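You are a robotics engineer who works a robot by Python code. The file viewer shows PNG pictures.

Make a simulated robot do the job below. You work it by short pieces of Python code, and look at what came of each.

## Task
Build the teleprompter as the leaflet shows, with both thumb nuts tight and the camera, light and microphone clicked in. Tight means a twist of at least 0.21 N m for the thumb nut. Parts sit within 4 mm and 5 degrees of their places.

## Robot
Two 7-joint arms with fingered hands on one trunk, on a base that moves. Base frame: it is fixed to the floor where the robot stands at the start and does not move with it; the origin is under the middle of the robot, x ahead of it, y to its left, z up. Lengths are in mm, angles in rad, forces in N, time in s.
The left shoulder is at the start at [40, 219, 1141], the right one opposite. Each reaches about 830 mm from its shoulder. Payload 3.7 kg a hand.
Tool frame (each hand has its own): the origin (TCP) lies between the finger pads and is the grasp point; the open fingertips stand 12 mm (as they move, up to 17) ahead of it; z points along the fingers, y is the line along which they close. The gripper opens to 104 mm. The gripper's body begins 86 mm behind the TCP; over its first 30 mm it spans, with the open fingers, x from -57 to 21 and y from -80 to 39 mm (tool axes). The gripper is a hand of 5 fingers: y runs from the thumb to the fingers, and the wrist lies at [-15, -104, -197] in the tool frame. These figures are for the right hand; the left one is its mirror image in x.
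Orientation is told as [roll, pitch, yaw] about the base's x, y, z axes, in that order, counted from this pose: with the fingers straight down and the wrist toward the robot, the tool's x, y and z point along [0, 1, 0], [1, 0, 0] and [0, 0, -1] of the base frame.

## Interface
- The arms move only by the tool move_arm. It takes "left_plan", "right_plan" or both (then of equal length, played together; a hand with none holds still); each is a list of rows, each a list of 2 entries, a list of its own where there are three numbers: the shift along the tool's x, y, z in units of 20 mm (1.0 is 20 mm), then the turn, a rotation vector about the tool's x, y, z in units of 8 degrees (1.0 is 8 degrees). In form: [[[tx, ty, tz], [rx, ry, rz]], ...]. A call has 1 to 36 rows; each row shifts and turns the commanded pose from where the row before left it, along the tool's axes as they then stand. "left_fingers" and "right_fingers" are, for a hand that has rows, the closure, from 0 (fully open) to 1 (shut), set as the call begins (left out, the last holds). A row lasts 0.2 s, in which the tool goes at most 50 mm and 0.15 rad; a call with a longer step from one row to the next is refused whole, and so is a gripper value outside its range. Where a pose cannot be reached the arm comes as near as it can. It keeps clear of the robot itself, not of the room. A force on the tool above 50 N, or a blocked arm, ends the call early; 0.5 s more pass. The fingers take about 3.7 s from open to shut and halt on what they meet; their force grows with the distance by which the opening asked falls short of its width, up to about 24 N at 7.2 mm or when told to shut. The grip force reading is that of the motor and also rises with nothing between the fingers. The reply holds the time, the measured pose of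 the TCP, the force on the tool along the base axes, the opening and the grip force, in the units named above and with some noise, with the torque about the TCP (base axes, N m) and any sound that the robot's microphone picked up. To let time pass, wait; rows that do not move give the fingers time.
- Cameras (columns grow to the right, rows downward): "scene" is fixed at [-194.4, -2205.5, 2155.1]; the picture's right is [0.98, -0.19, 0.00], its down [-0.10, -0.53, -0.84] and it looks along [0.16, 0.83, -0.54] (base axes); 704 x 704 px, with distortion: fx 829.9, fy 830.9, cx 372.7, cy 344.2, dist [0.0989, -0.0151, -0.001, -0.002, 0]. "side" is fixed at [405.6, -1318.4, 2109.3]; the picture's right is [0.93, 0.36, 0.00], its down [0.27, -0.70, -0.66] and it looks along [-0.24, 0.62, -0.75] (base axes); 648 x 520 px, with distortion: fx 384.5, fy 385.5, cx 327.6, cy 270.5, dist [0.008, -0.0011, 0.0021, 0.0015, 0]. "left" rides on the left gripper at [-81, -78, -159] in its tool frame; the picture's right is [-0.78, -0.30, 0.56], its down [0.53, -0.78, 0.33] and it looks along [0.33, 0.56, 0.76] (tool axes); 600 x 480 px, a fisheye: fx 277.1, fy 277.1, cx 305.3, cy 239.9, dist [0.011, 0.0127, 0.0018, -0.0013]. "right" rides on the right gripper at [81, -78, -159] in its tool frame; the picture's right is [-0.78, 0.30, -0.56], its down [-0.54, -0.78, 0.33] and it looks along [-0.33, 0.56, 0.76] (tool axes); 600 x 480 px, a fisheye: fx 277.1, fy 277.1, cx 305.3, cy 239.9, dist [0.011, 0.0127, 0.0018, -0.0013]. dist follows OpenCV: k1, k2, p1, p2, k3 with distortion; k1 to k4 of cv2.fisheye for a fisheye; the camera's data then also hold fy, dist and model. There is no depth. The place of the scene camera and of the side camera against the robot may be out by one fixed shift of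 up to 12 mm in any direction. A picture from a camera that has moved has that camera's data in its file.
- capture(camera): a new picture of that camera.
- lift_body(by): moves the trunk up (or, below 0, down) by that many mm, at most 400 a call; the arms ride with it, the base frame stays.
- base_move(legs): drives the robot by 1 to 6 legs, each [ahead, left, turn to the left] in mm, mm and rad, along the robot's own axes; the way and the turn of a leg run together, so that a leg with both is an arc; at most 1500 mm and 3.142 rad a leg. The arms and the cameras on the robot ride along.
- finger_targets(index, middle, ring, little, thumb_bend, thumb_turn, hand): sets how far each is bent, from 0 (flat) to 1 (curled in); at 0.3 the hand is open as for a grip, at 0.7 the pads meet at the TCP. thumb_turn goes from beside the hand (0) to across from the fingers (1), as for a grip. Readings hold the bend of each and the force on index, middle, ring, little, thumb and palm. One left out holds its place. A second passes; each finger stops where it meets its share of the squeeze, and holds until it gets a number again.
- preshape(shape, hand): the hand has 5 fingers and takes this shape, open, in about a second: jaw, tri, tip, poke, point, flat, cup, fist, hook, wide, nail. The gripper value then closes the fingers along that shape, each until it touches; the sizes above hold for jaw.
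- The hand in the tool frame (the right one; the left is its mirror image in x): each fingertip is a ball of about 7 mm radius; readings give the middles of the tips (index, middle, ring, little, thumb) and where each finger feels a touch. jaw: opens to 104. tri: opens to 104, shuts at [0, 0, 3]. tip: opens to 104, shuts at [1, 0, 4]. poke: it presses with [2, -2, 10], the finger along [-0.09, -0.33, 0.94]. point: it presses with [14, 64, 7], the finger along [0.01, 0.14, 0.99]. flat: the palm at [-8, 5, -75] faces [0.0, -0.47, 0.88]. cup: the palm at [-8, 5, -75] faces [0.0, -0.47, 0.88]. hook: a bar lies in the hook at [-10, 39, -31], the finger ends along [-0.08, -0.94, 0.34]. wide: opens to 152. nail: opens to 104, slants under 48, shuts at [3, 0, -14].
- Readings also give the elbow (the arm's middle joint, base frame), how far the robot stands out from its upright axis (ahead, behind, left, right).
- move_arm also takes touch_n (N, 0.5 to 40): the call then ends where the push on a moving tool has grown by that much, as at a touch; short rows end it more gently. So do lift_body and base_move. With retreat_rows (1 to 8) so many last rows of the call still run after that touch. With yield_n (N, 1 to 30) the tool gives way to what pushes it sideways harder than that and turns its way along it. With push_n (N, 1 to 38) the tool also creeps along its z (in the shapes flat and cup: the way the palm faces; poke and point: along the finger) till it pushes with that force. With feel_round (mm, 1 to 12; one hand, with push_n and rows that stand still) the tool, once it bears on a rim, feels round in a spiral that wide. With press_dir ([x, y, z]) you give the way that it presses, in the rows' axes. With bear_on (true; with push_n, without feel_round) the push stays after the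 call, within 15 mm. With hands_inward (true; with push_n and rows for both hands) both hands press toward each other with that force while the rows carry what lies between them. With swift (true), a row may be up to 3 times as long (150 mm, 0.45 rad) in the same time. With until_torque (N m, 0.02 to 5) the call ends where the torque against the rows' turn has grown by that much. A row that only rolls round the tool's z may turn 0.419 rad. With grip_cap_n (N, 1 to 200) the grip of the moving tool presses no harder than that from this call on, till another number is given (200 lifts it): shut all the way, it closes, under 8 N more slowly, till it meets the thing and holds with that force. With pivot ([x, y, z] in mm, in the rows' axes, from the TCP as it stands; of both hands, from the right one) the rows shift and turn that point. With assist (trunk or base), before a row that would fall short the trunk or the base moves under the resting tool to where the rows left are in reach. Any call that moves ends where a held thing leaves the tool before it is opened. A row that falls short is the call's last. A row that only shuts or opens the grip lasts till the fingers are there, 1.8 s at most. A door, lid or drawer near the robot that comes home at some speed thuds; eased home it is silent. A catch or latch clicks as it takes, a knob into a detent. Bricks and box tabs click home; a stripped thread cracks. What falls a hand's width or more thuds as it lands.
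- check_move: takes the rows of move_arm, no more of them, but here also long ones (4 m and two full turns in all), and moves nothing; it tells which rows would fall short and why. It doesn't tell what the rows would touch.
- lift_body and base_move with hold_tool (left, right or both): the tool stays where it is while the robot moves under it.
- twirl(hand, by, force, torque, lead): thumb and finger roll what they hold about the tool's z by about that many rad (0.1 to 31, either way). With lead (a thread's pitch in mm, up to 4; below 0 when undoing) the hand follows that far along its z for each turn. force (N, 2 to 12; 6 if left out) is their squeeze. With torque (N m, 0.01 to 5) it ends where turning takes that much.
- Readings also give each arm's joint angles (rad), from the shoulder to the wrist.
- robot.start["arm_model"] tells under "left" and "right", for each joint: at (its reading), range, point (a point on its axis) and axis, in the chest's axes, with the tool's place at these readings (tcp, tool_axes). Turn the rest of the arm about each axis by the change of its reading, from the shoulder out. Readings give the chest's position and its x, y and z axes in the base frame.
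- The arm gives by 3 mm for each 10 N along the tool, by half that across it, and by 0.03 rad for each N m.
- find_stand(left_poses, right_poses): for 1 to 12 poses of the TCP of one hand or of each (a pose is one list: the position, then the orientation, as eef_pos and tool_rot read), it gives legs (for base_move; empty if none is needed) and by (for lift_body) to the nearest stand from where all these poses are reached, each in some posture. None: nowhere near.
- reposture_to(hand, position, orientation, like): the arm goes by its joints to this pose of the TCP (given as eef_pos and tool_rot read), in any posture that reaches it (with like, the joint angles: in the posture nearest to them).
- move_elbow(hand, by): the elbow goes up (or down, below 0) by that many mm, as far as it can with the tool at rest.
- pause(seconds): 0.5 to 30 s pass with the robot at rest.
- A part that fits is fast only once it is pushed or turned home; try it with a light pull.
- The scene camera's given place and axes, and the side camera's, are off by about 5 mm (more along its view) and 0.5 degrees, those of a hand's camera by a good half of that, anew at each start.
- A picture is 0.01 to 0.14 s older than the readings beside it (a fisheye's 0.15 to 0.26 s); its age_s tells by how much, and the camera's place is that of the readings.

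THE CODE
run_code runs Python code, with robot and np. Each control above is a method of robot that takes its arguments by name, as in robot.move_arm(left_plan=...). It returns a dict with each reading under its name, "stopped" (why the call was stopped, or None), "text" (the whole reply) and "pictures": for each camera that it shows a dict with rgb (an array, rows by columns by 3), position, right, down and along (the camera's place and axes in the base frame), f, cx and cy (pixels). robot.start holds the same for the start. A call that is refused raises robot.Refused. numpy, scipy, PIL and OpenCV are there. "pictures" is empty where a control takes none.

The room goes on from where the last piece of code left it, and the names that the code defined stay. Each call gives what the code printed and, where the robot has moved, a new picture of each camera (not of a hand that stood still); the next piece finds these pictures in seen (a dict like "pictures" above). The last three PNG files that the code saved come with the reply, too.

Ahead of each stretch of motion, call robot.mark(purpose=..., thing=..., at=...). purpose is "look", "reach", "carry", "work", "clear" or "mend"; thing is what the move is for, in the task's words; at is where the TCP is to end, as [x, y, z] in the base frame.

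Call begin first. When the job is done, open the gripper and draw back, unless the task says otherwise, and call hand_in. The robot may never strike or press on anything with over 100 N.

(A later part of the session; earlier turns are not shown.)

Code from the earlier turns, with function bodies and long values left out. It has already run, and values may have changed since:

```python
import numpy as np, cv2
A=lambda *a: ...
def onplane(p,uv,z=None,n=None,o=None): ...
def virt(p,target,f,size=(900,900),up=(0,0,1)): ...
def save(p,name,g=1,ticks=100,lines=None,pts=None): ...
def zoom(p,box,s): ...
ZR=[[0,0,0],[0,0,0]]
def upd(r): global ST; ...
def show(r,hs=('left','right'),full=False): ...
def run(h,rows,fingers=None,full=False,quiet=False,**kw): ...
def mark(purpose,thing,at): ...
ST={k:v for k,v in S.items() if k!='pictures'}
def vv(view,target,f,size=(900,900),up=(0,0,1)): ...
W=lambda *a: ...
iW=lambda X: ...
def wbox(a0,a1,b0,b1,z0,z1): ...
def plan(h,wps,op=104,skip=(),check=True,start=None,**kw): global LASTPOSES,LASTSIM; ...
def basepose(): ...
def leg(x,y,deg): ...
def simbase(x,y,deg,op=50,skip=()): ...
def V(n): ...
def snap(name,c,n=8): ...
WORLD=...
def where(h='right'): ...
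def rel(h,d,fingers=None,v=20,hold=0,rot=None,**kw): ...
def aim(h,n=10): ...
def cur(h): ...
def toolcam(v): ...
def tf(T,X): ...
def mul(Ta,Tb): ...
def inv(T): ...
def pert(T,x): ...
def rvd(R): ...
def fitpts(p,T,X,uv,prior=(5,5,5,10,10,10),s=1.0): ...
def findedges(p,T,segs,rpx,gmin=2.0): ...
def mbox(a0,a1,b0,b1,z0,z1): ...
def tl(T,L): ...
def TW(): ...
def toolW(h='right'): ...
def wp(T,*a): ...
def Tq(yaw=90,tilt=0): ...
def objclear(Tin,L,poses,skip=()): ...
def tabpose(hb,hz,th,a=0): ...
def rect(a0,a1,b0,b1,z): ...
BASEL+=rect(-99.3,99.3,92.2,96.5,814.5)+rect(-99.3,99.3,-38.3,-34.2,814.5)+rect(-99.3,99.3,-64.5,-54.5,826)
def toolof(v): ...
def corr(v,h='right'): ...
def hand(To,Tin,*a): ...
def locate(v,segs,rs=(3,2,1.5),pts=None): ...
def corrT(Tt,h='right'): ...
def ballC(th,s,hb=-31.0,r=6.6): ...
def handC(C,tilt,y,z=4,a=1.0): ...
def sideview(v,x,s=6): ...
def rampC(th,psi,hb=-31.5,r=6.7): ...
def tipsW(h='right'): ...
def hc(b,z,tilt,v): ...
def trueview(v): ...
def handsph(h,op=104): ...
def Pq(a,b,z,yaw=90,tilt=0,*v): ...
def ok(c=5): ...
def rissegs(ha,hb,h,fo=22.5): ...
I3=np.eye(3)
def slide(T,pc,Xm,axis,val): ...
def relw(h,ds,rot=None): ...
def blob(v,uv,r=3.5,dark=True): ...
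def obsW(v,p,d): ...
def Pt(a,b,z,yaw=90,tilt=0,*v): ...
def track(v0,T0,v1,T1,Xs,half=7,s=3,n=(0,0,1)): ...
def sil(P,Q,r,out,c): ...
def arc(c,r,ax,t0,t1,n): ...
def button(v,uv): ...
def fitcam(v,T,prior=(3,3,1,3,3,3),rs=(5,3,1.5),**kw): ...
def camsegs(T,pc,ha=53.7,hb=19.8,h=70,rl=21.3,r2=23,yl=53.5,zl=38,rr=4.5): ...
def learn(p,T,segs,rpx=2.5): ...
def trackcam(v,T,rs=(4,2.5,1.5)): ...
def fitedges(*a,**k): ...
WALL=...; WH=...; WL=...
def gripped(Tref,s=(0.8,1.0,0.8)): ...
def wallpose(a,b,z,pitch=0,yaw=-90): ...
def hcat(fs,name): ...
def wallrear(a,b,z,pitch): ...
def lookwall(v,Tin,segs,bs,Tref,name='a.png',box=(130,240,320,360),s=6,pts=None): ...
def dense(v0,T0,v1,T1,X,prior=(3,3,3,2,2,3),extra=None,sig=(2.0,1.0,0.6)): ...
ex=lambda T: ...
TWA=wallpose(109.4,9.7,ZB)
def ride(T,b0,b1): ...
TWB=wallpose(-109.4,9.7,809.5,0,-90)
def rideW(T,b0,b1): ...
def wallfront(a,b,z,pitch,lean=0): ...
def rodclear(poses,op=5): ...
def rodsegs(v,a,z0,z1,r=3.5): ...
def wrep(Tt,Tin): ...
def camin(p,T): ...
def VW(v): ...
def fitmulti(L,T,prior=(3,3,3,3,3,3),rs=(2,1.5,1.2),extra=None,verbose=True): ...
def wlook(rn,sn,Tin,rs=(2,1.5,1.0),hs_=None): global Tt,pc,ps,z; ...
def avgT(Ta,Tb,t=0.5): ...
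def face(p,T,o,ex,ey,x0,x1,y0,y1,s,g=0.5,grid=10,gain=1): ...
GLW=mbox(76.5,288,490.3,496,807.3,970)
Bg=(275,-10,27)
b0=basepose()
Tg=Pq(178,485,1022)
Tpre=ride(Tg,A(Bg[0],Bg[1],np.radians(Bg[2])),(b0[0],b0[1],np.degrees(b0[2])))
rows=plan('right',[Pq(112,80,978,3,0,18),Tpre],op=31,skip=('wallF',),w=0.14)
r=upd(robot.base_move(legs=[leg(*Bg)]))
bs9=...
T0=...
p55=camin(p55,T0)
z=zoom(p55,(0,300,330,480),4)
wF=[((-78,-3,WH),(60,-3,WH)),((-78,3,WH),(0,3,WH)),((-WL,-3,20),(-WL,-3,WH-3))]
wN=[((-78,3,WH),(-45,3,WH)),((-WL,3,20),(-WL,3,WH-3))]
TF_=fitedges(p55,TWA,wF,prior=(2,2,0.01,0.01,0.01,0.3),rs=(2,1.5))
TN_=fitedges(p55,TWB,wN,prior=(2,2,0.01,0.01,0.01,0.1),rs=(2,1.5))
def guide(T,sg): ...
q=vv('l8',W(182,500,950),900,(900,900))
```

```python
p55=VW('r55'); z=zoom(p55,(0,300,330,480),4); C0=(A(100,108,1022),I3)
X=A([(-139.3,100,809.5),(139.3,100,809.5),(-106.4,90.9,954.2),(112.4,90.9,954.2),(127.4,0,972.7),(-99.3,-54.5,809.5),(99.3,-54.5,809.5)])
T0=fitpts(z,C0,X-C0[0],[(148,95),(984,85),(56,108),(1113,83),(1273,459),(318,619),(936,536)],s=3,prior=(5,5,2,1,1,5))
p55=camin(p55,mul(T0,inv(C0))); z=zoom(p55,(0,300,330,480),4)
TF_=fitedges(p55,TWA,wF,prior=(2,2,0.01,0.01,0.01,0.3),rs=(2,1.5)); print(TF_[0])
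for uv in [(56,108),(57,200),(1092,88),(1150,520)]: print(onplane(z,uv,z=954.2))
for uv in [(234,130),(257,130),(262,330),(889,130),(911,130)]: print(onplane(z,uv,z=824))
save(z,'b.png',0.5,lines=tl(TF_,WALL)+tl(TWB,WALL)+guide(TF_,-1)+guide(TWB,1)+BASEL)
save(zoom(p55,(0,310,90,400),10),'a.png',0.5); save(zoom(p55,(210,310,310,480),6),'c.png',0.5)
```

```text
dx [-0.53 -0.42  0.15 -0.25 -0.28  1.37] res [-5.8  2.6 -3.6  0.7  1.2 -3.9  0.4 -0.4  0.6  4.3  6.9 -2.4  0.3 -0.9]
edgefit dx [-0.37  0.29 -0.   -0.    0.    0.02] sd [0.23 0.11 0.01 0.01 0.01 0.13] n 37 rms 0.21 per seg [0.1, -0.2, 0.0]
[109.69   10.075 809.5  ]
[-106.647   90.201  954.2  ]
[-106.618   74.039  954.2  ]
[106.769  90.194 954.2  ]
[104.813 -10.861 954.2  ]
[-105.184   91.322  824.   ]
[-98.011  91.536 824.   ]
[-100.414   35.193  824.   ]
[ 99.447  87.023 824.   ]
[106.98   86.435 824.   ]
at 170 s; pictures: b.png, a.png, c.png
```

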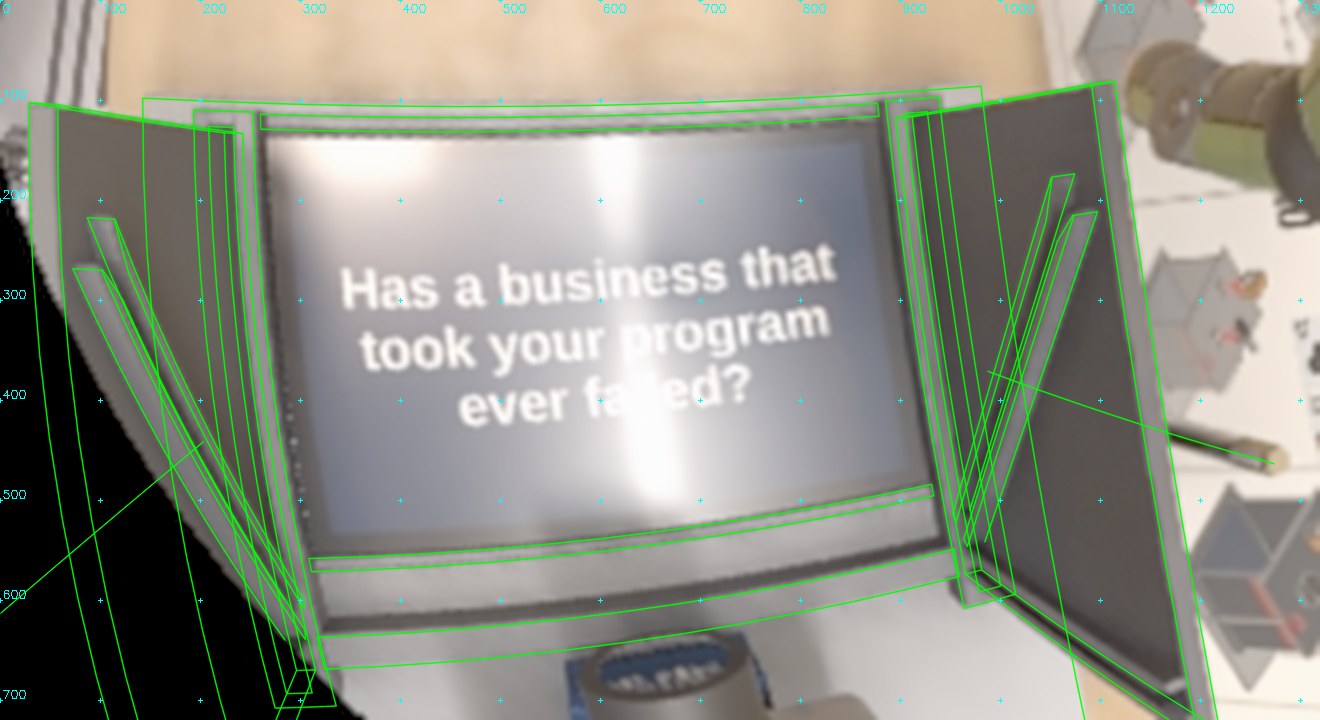

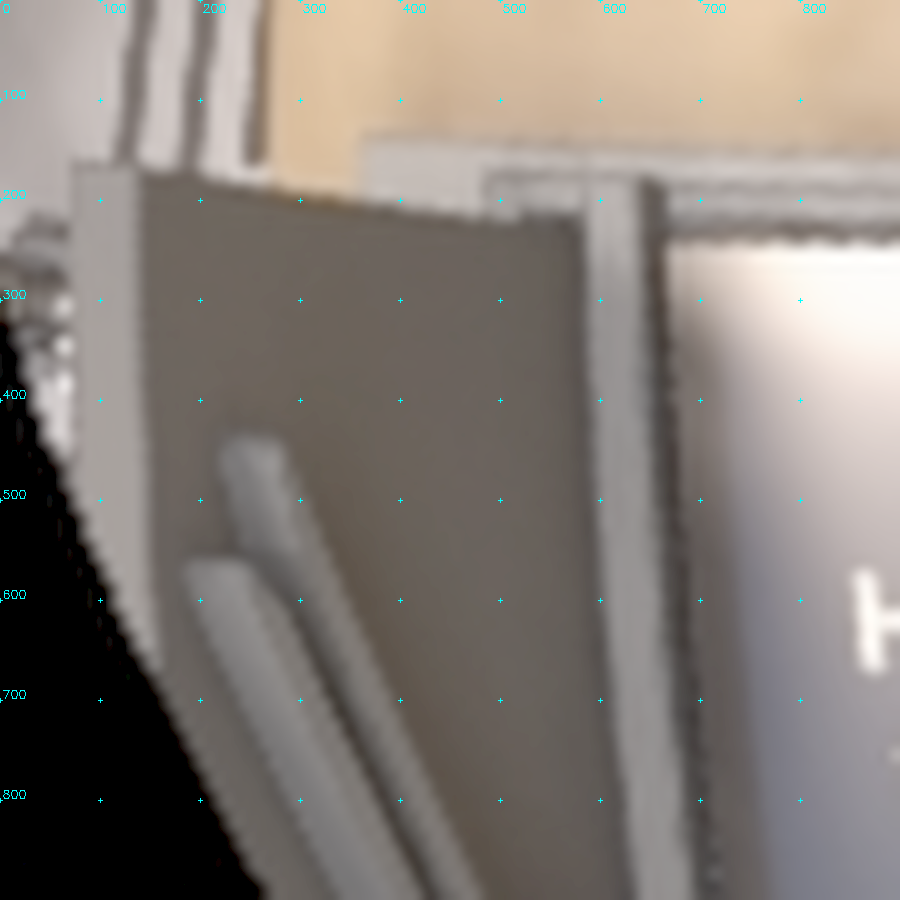

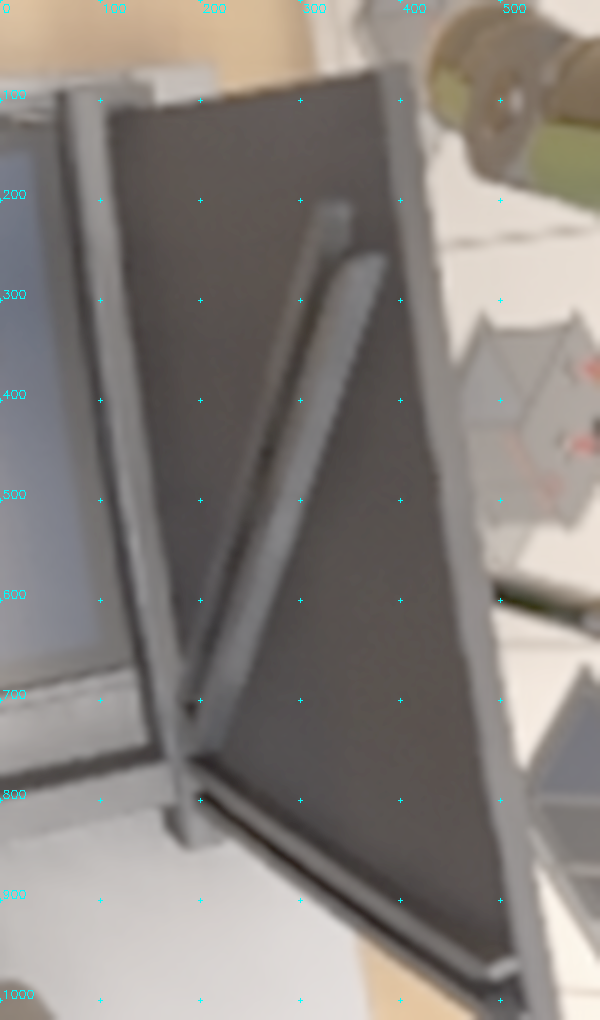

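```python
Tb=cur('right')
p=camin(V('l8'),Tb); print(p['position'])
ims=[face(p,(np.zeros(3),I3),(x,0,0),(0,-1,0),(0,0,-1),-70,70,-20,130,4,g=0.6) for x in (0,-42)]
save(np.hstack(ims),'a.png',ticks=0); print(ST['right_fingertips'])
p=camin(V('l7'),mul(TW(),toolof('r54'))); print(p['position'])
ims=[face(p,(np.zeros(3),I3),(x,0,0),(0,-1,0),(0,0,-1),-70,70,-20,130,4,g=0.6) for x in (5,-42)]
save(np.hstack(ims),'b.png',ticks=0)
p=camin(V('s13'),mul(TW(),toolof('r50'))); print(p['position'])
ims=[face(p,(np.zeros(3),I3),(x,0,0),(0,-1,0),(0,0,-1),-70,70,-20,130,4,g=0.6) for x in (0,-42)]
save(np.hstack(ims),'c.png',ticks=0)
```

```text
[ 248.315  125.759 -275.169]
[[6.3, 22.0, 4.0], [-11.8, 22.9, 3.6], [-28.3, 22.6, 0.8], [-42.8, 25.6, -13.1], [0.2, -24.5, 2.5]]
[ 261.971 -169.005 -345.882]
[-1958.049 -1011.369 -1085.547]
at 170 s; pictures: a.png, b.png, c.png
```

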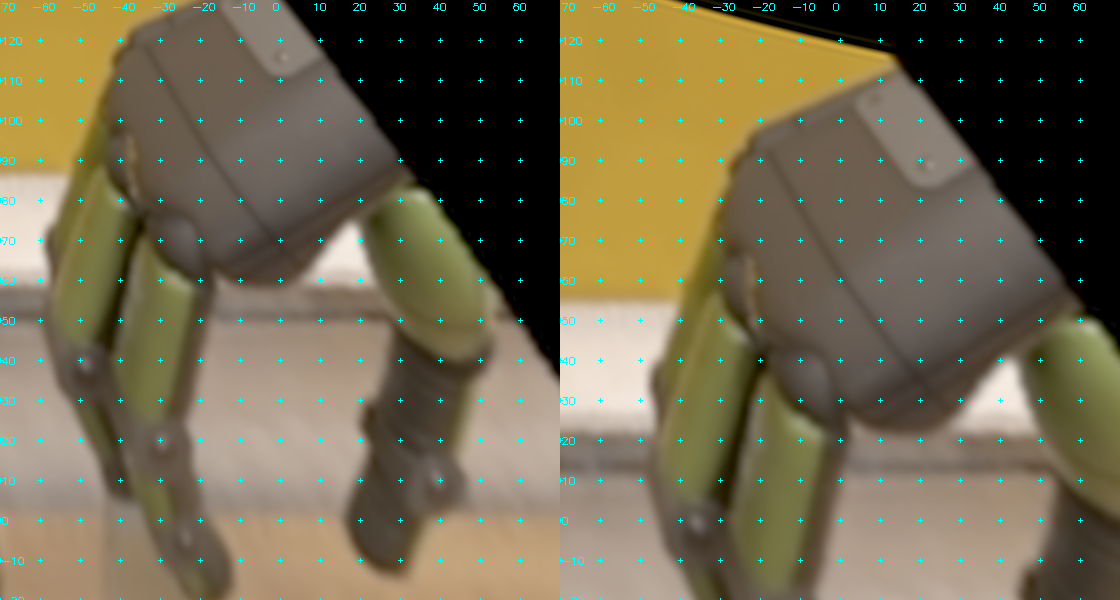

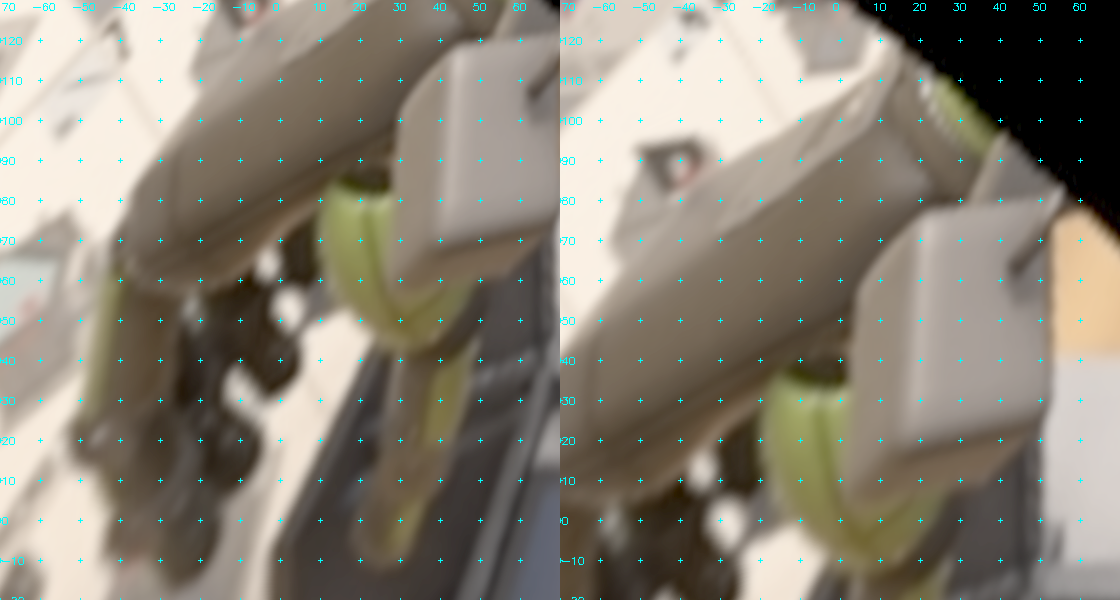

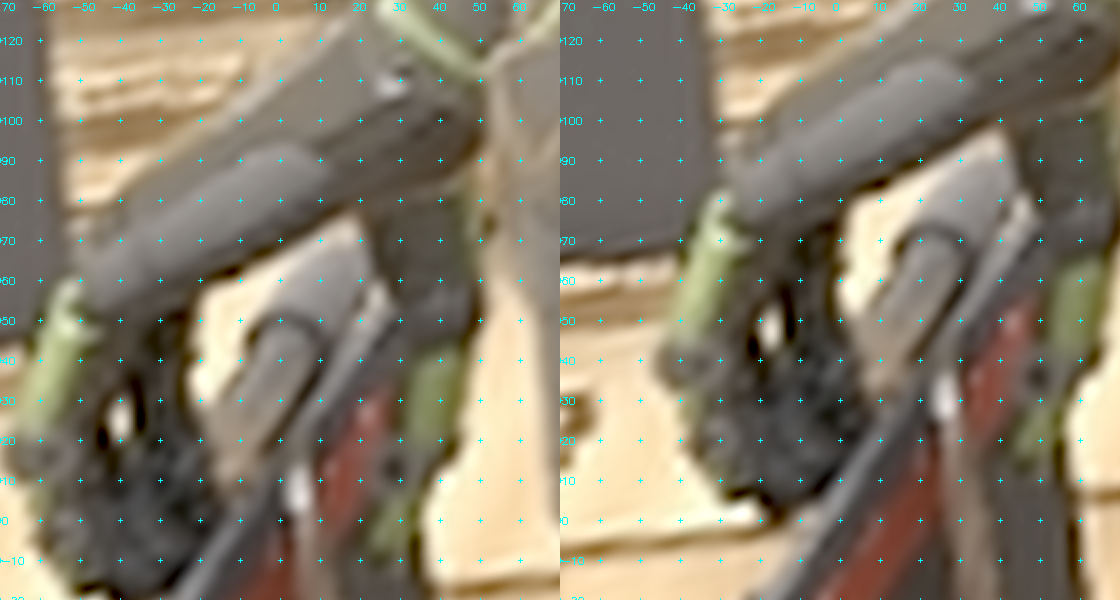

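```python
rows=plan('right',[Pq(180,493.5,995,90,0,14),Pq(180,493.5,910,90,0,14)],op=19,skip=('gl',))
r=run('right',rows+[ZR],0.8,full=True); print(where())
snap('r57','right'); snap('l9','left')
GW,GH,GT=105.6,162.7,2.5
GL=mbox(-GW,GW,-GT,GT,0,GH); TG0=(A(182.3,493.1,807.3),I3)
pc=toolcam('r57'); TG1=mul(inv(toolW()),TG0); save(zoom(pc,(0,60,600,480),2.2),'a.png',0.6,lines=tl(TG1,GL))
q=vv('l9',W(182,500,950),900,(900,900)); save(q,'c.png',0.6,lines=tl(TW(),GLW))
```

```text
right rows 11 clear (4.2, 'lid', 15, 7) ikerr 0.0 margin 0.58 q [ 1.4   0.2  -1.16  0.63  1.64 -1.2  -0.85]
check: every row is in reach
t 172.2 stopped: None
  right pos [890.7 229.1 908.4] rot [-0.004 -0.001  1.635] F [-0.4  0.6  0. ] T [-0.03  0.   -0.03] open 20.3 grip 0.1 ff [0.1 0.  0.  0.  0.1 0.1]
     q [ 1.428  0.225 -1.262  0.66   1.728 -1.159 -0.838] margin 0.63 chest [ 273.8   -8.7 1135.5]
     tips [[5.9, 17.3, 4.2], [-11.3, 18.9, 4.5], [-27.9, 17.6, 0.2], [-42.6, 20.5, -12.4], [0.3, -18.3, 2.5]] bend [0.62 0.62 0.62 0.61 0.62 1.  ]
  > right joints allow a turn about the tool's z of: [2.269, -0.175]
(array([180.2, 493.3, 909.8]), array([-0.24,  0.06, 90.16]))
at 172 s; pictures: scene, right, side, a.png, c.png
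```

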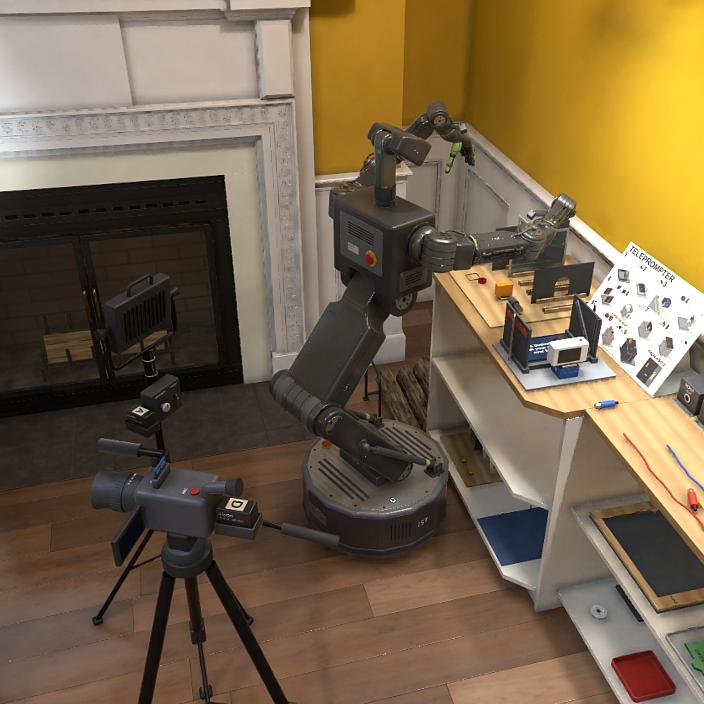

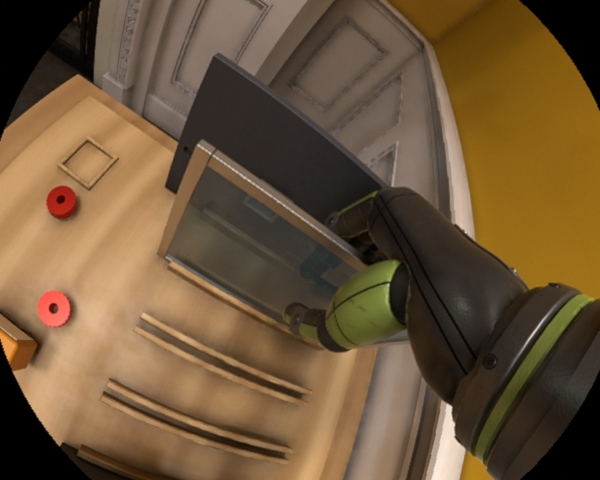

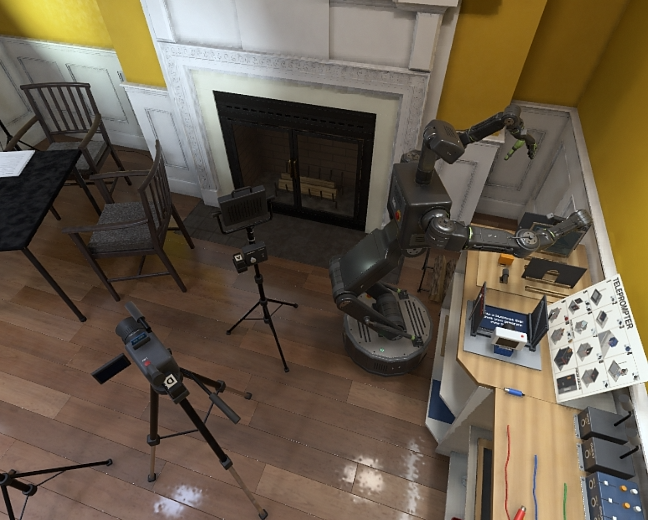

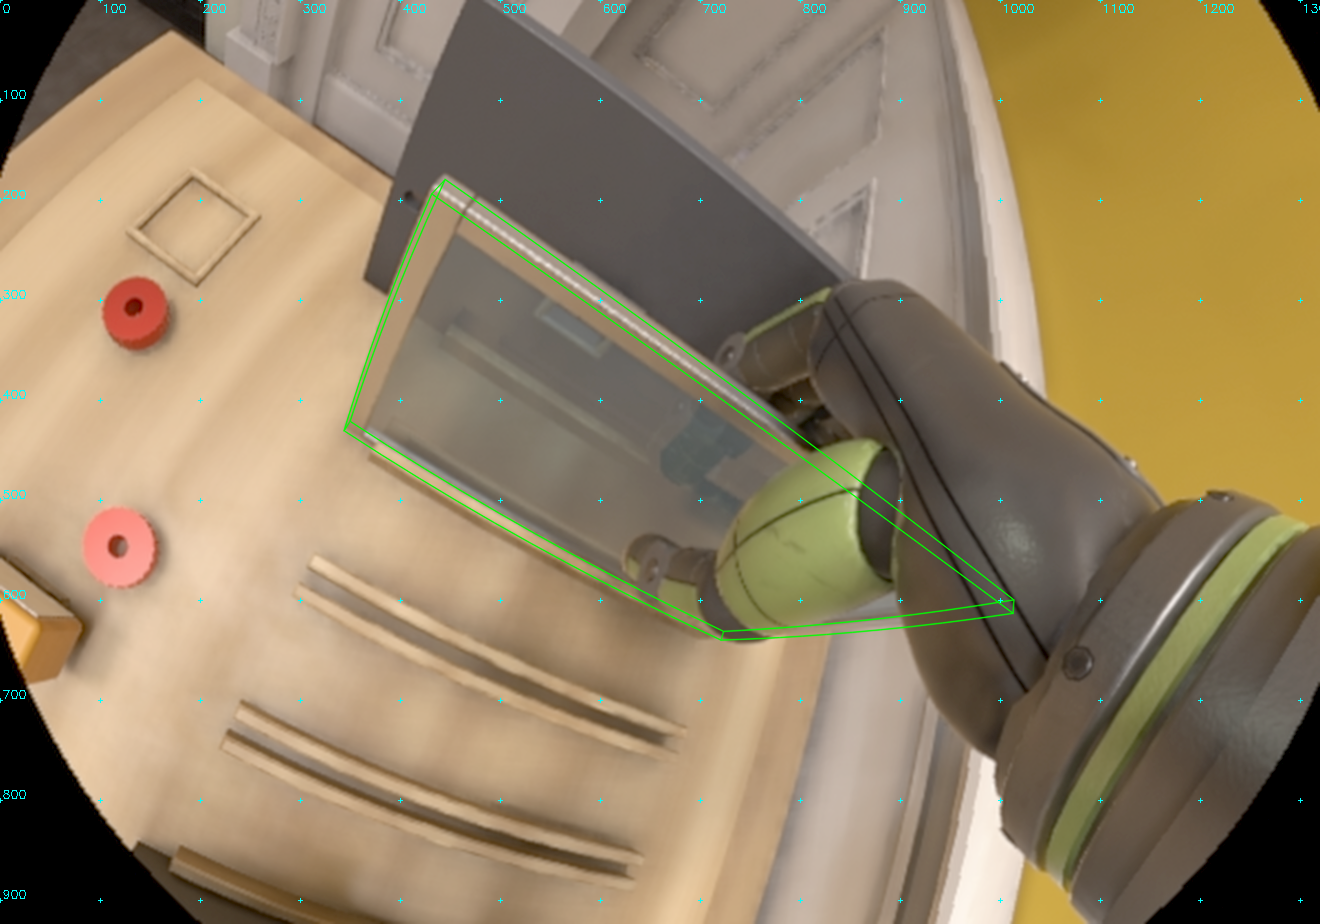

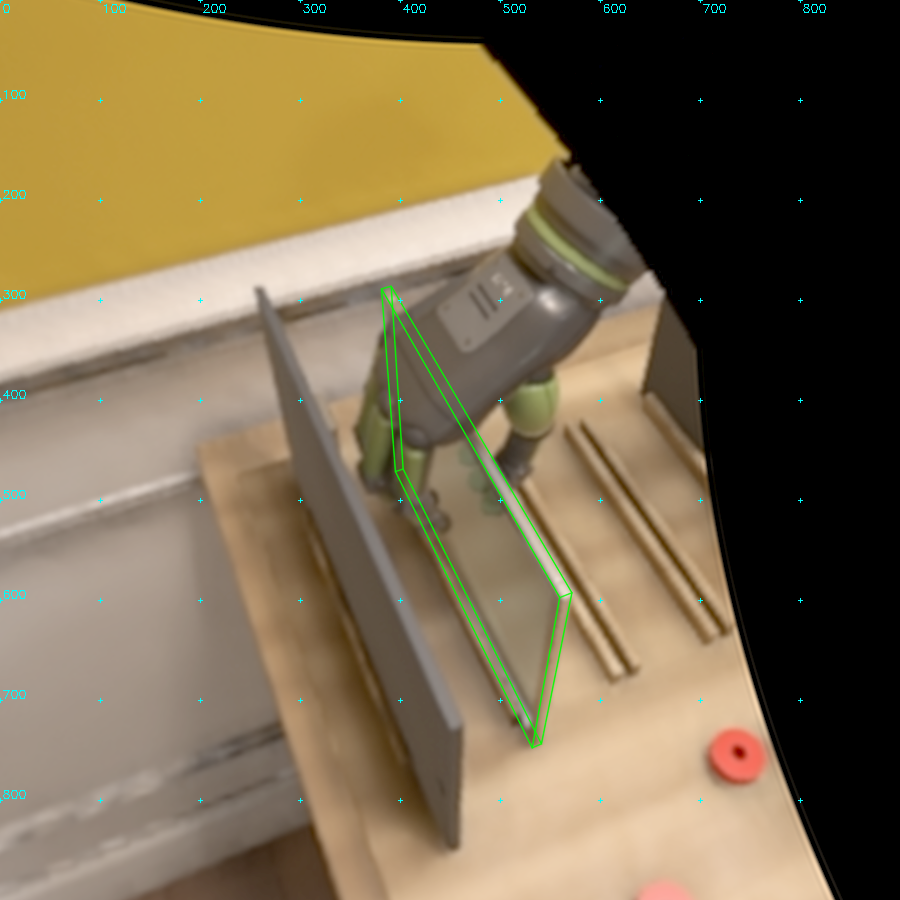

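```python
r=rel('right',(0,1.6,0),fingers=1,hold=4,grip_cap_n=12,full=True)
snap('r58','right'); pc=toolcam('r58'); TG1=mul(inv(toolW()),(A(182.3,493.8,807.3),I3))
if ST['right_grip_force']>8 and ST['right_finger forces'][4]>5:
    mark('carry','glass',W(0,15,893)); WORLD.pop('gl')
    r=rel('right',(0,0,35),v=10,hold=2,full=True)
snap('r59','right'); snap('l10','left')
save(zoom(pc,(130,110,430,370),4),'a.png',0.6,lines=tl(TG1,GL)); pc=toolcam('r59'); z=zoom(pc,(130,110,430,370),4); save(z,'b.png',0.6,lines=tl(TG1,GL))
q=vv('l10',W(182,500,950),900,(900,900)); save(q,'c.png',0.6,lines=tl(mul(cur('right'),TG1),GL))
```

```text
t 174.8 stopped: None
  right pos [889.5 232.1 906.9] rot [0.002 0.002 1.639] F [ 0.6 -0.3  0.7] T [-0.01 -0.09  0.18] open 0.3 grip 11.8 ff [ 4.3  1.7  2.7  2.9 12.   0. ]
     q [ 1.431  0.215 -1.26   0.639  1.731 -1.169 -0.846] margin 0.6 chest [ 274.1   -8.6 1135.5]
     tips [[5.8, 5.4, 4.6], [-11.5, 6.9, 2.9], [-27.3, 6.8, 0.6], [-42.6, 4.7, -11.8], [-0.9, -9.4, 3.2]] bend [0.7  0.7  0.7  0.71 0.69 1.  ]
  > left_mean force: [0.0, 0.32, -0.11]
  > right_mean force: [0.3, -0.58, -0.5]
  > right_touch: [[5.8, 0.9, 4.2], [-10.9, 1.0, 3.0], [-27.3, 1.3, 0.7], [-43.4, 0.8, -11.8], [-0.2, -3.7, 3.2]]
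  > right joints allow a turn about the tool's z of: [2.269, -0.175]
t 176.5 stopped: None
  right pos [889.7 230.  944.6] rot [ 0.003 -0.002  1.631] F [-0.2 -0.5 -0.4] T [ 0.01 -0.02 -0.02] open 0.2 grip 12.2 ff [ 7.2  1.9  1.1  0.3 10.3  0. ]
     q [ 1.506  0.229 -1.311  0.656  1.791 -1.199 -0.806] margin 0.62 chest [ 274.1   -9.2 1135. ]
     tips [[6.3, 7.7, 4.7], [-11.5, 6.9, 2.9], [-28.0, 4.1, 0.4], [-42.0, 2.5, -11.8], [1.9, -8.2, 2.7]] bend [0.69 0.7  0.71 0.72 0.7  1.  ]
  > left_mean force: [0.07, 0.01, -0.45]
  > right_mean force: [-0.59, 0.25, -0.89]
  > right_touch: [[6.0, 3.0, 3.4], [-9.9, 0.7, 2.9], [-25.8, -0.7, -0.3], -, [-0.1, -3.7, 3.3]]
  > right joints allow a turn about the tool's z of: [2.269, -0.175]
at 177 s; pictures: scene, right, side, a.png, b.png, c.png
```

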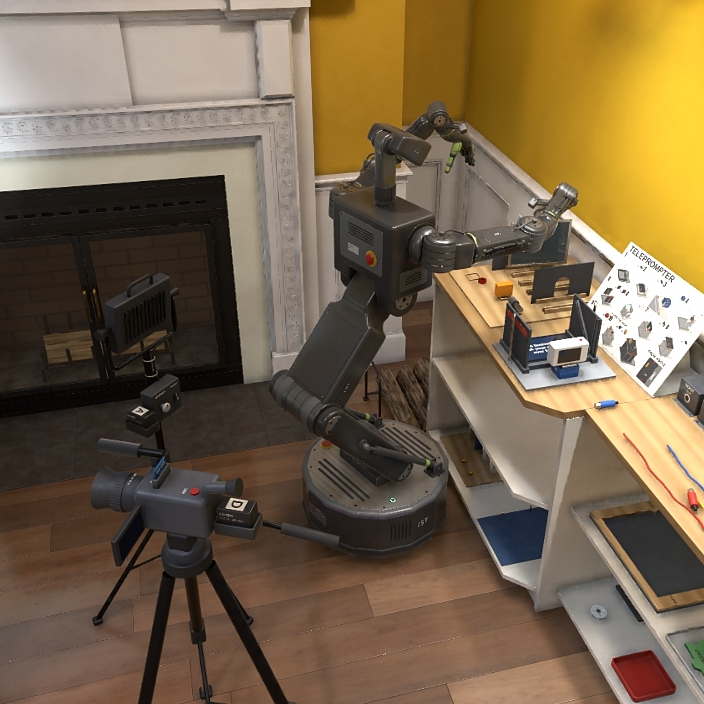

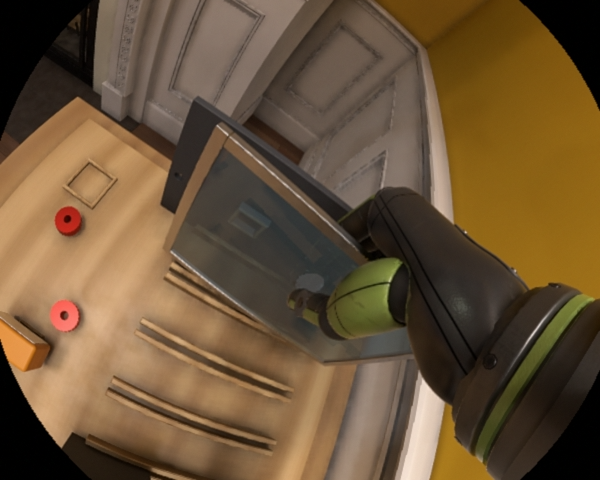

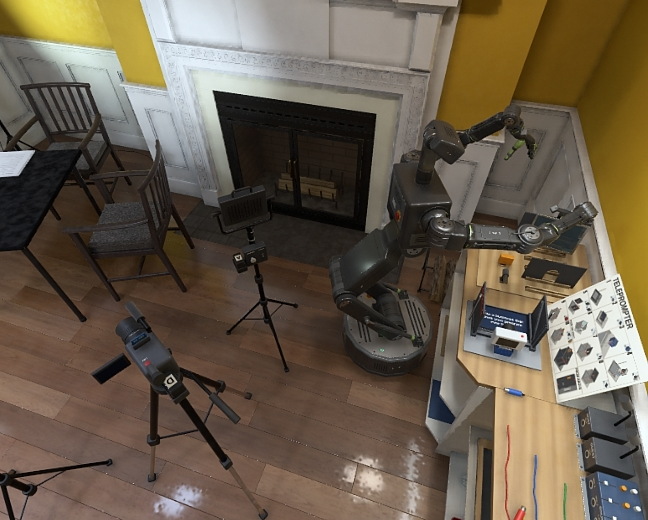

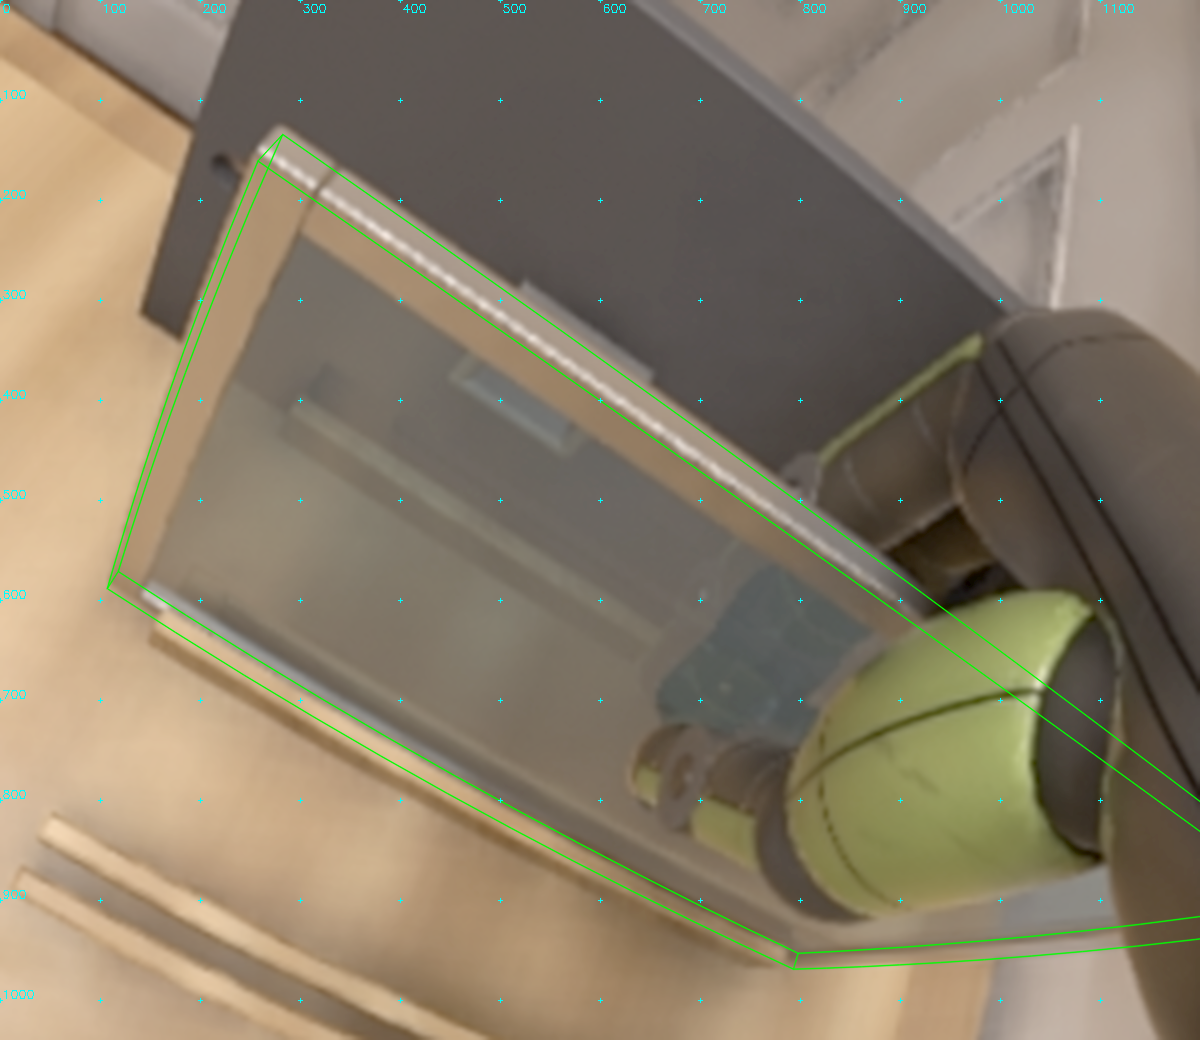

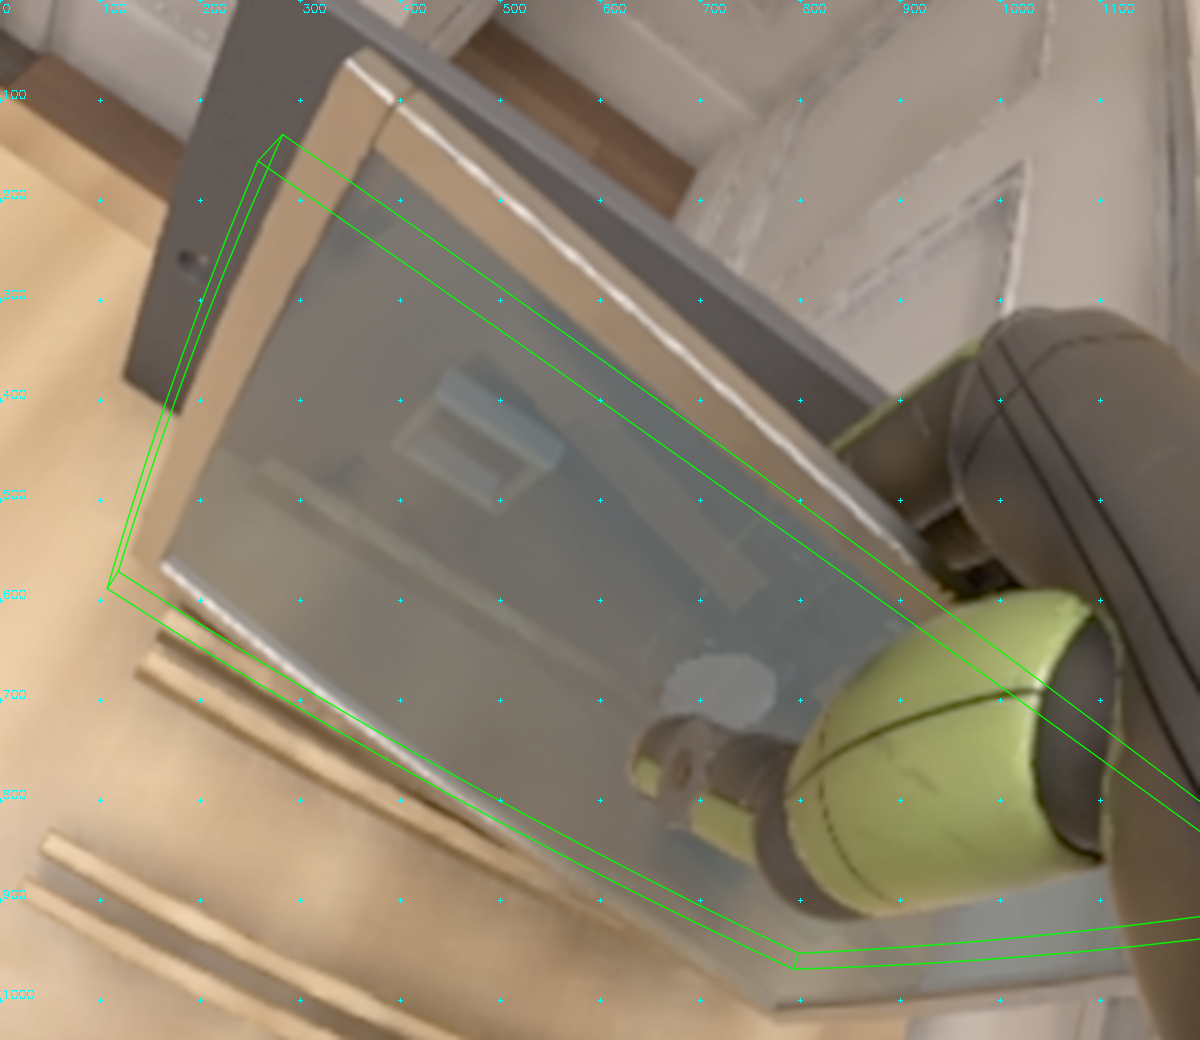

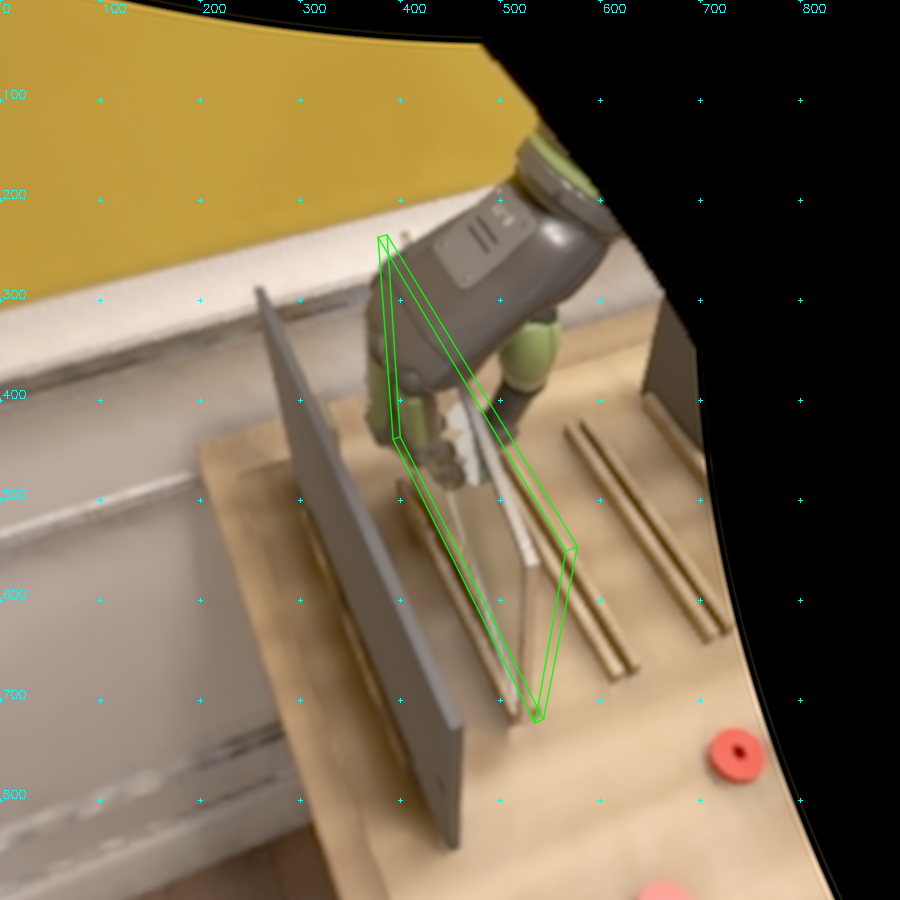

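```python
T=fitpts(z,TG1,[(-GW,-GT,GH),(-GW,GT,GH),(-GW,-GT,0),(GW,-GT,0)],[(341,66),(368,44),(131,556),(778,1021)],s=3,prior=(5,10,1,10,5,15))
def gsegs(GW=GW,GH=GH,GT=GT): return [((-GW,-GT,5),(-GW,-GT,GH-5)),((-GW+3,GT,GH),(-35,GT,GH)),((25,-GT,0),(GW-4,-GT,0)),((GW,-GT,25),(GW,-GT,95)),((-GW+3,-GT,0),(-GW+12,-GT,0))]
TG2=fitedges(pc,T,gsegs(),rs=(2,1.5),extra=gripped(TG1,(1,1,0.7))); print(inv(TG2)[0],inv(TG1)[0],rvd(TG1[1].T@TG2[1]))
TG1b=fitedges(toolcam('r58'),TG1,[gsegs()[i] for i in(0,1,3)],prior=(2,2,2,0.5,0.15,0.5),rs=(2,1.5)); print(inv(TG1b)[0])
save(z,'a.png',0.6,lines=tl(TG2,GL))
save(face(pc,TG2,(0,-GT,0),(1,0,0),(0,0,1),-115,115,-10,175,5,g=0.7),'b.png',ticks=0)
q=vv('l10',W(130,500,930),1500,(700,900)); save(q,'c.png',0.6,lines=tl(mul(cur('right'),TG2),GL))
```

```text
dx [-0.11 -3.1   0.15 -3.71 -0.82 -7.43] res [ 1.5 -2.8 -1.6  3.3 -0.3 -0.5  0.3 -0. ]
edgefit dx [-0.88  0.03  0.8   0.63  0.52  0.01] sd [0.3  0.54 0.81 0.29 0.15 0.21] n 46 rms 0.53 per seg [0.0, 0.0, 0.2, -1.1]
[ -0.974  -1.337 101.799] [ -2.368   1.337 102.64 ] [-3.047 -0.336 -7.44 ]
edgefit dx [-0.5   0.64  1.28  0.3  -0.06 -0.06] sd [0.21 0.46 0.94 0.33 0.11 0.19] n 42 rms 0.19 per seg [-0.0, -0.0, -0.0]
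[ -1.767   1.237 101.352]
at 177 s; pictures: a.png, b.png, c.png
```

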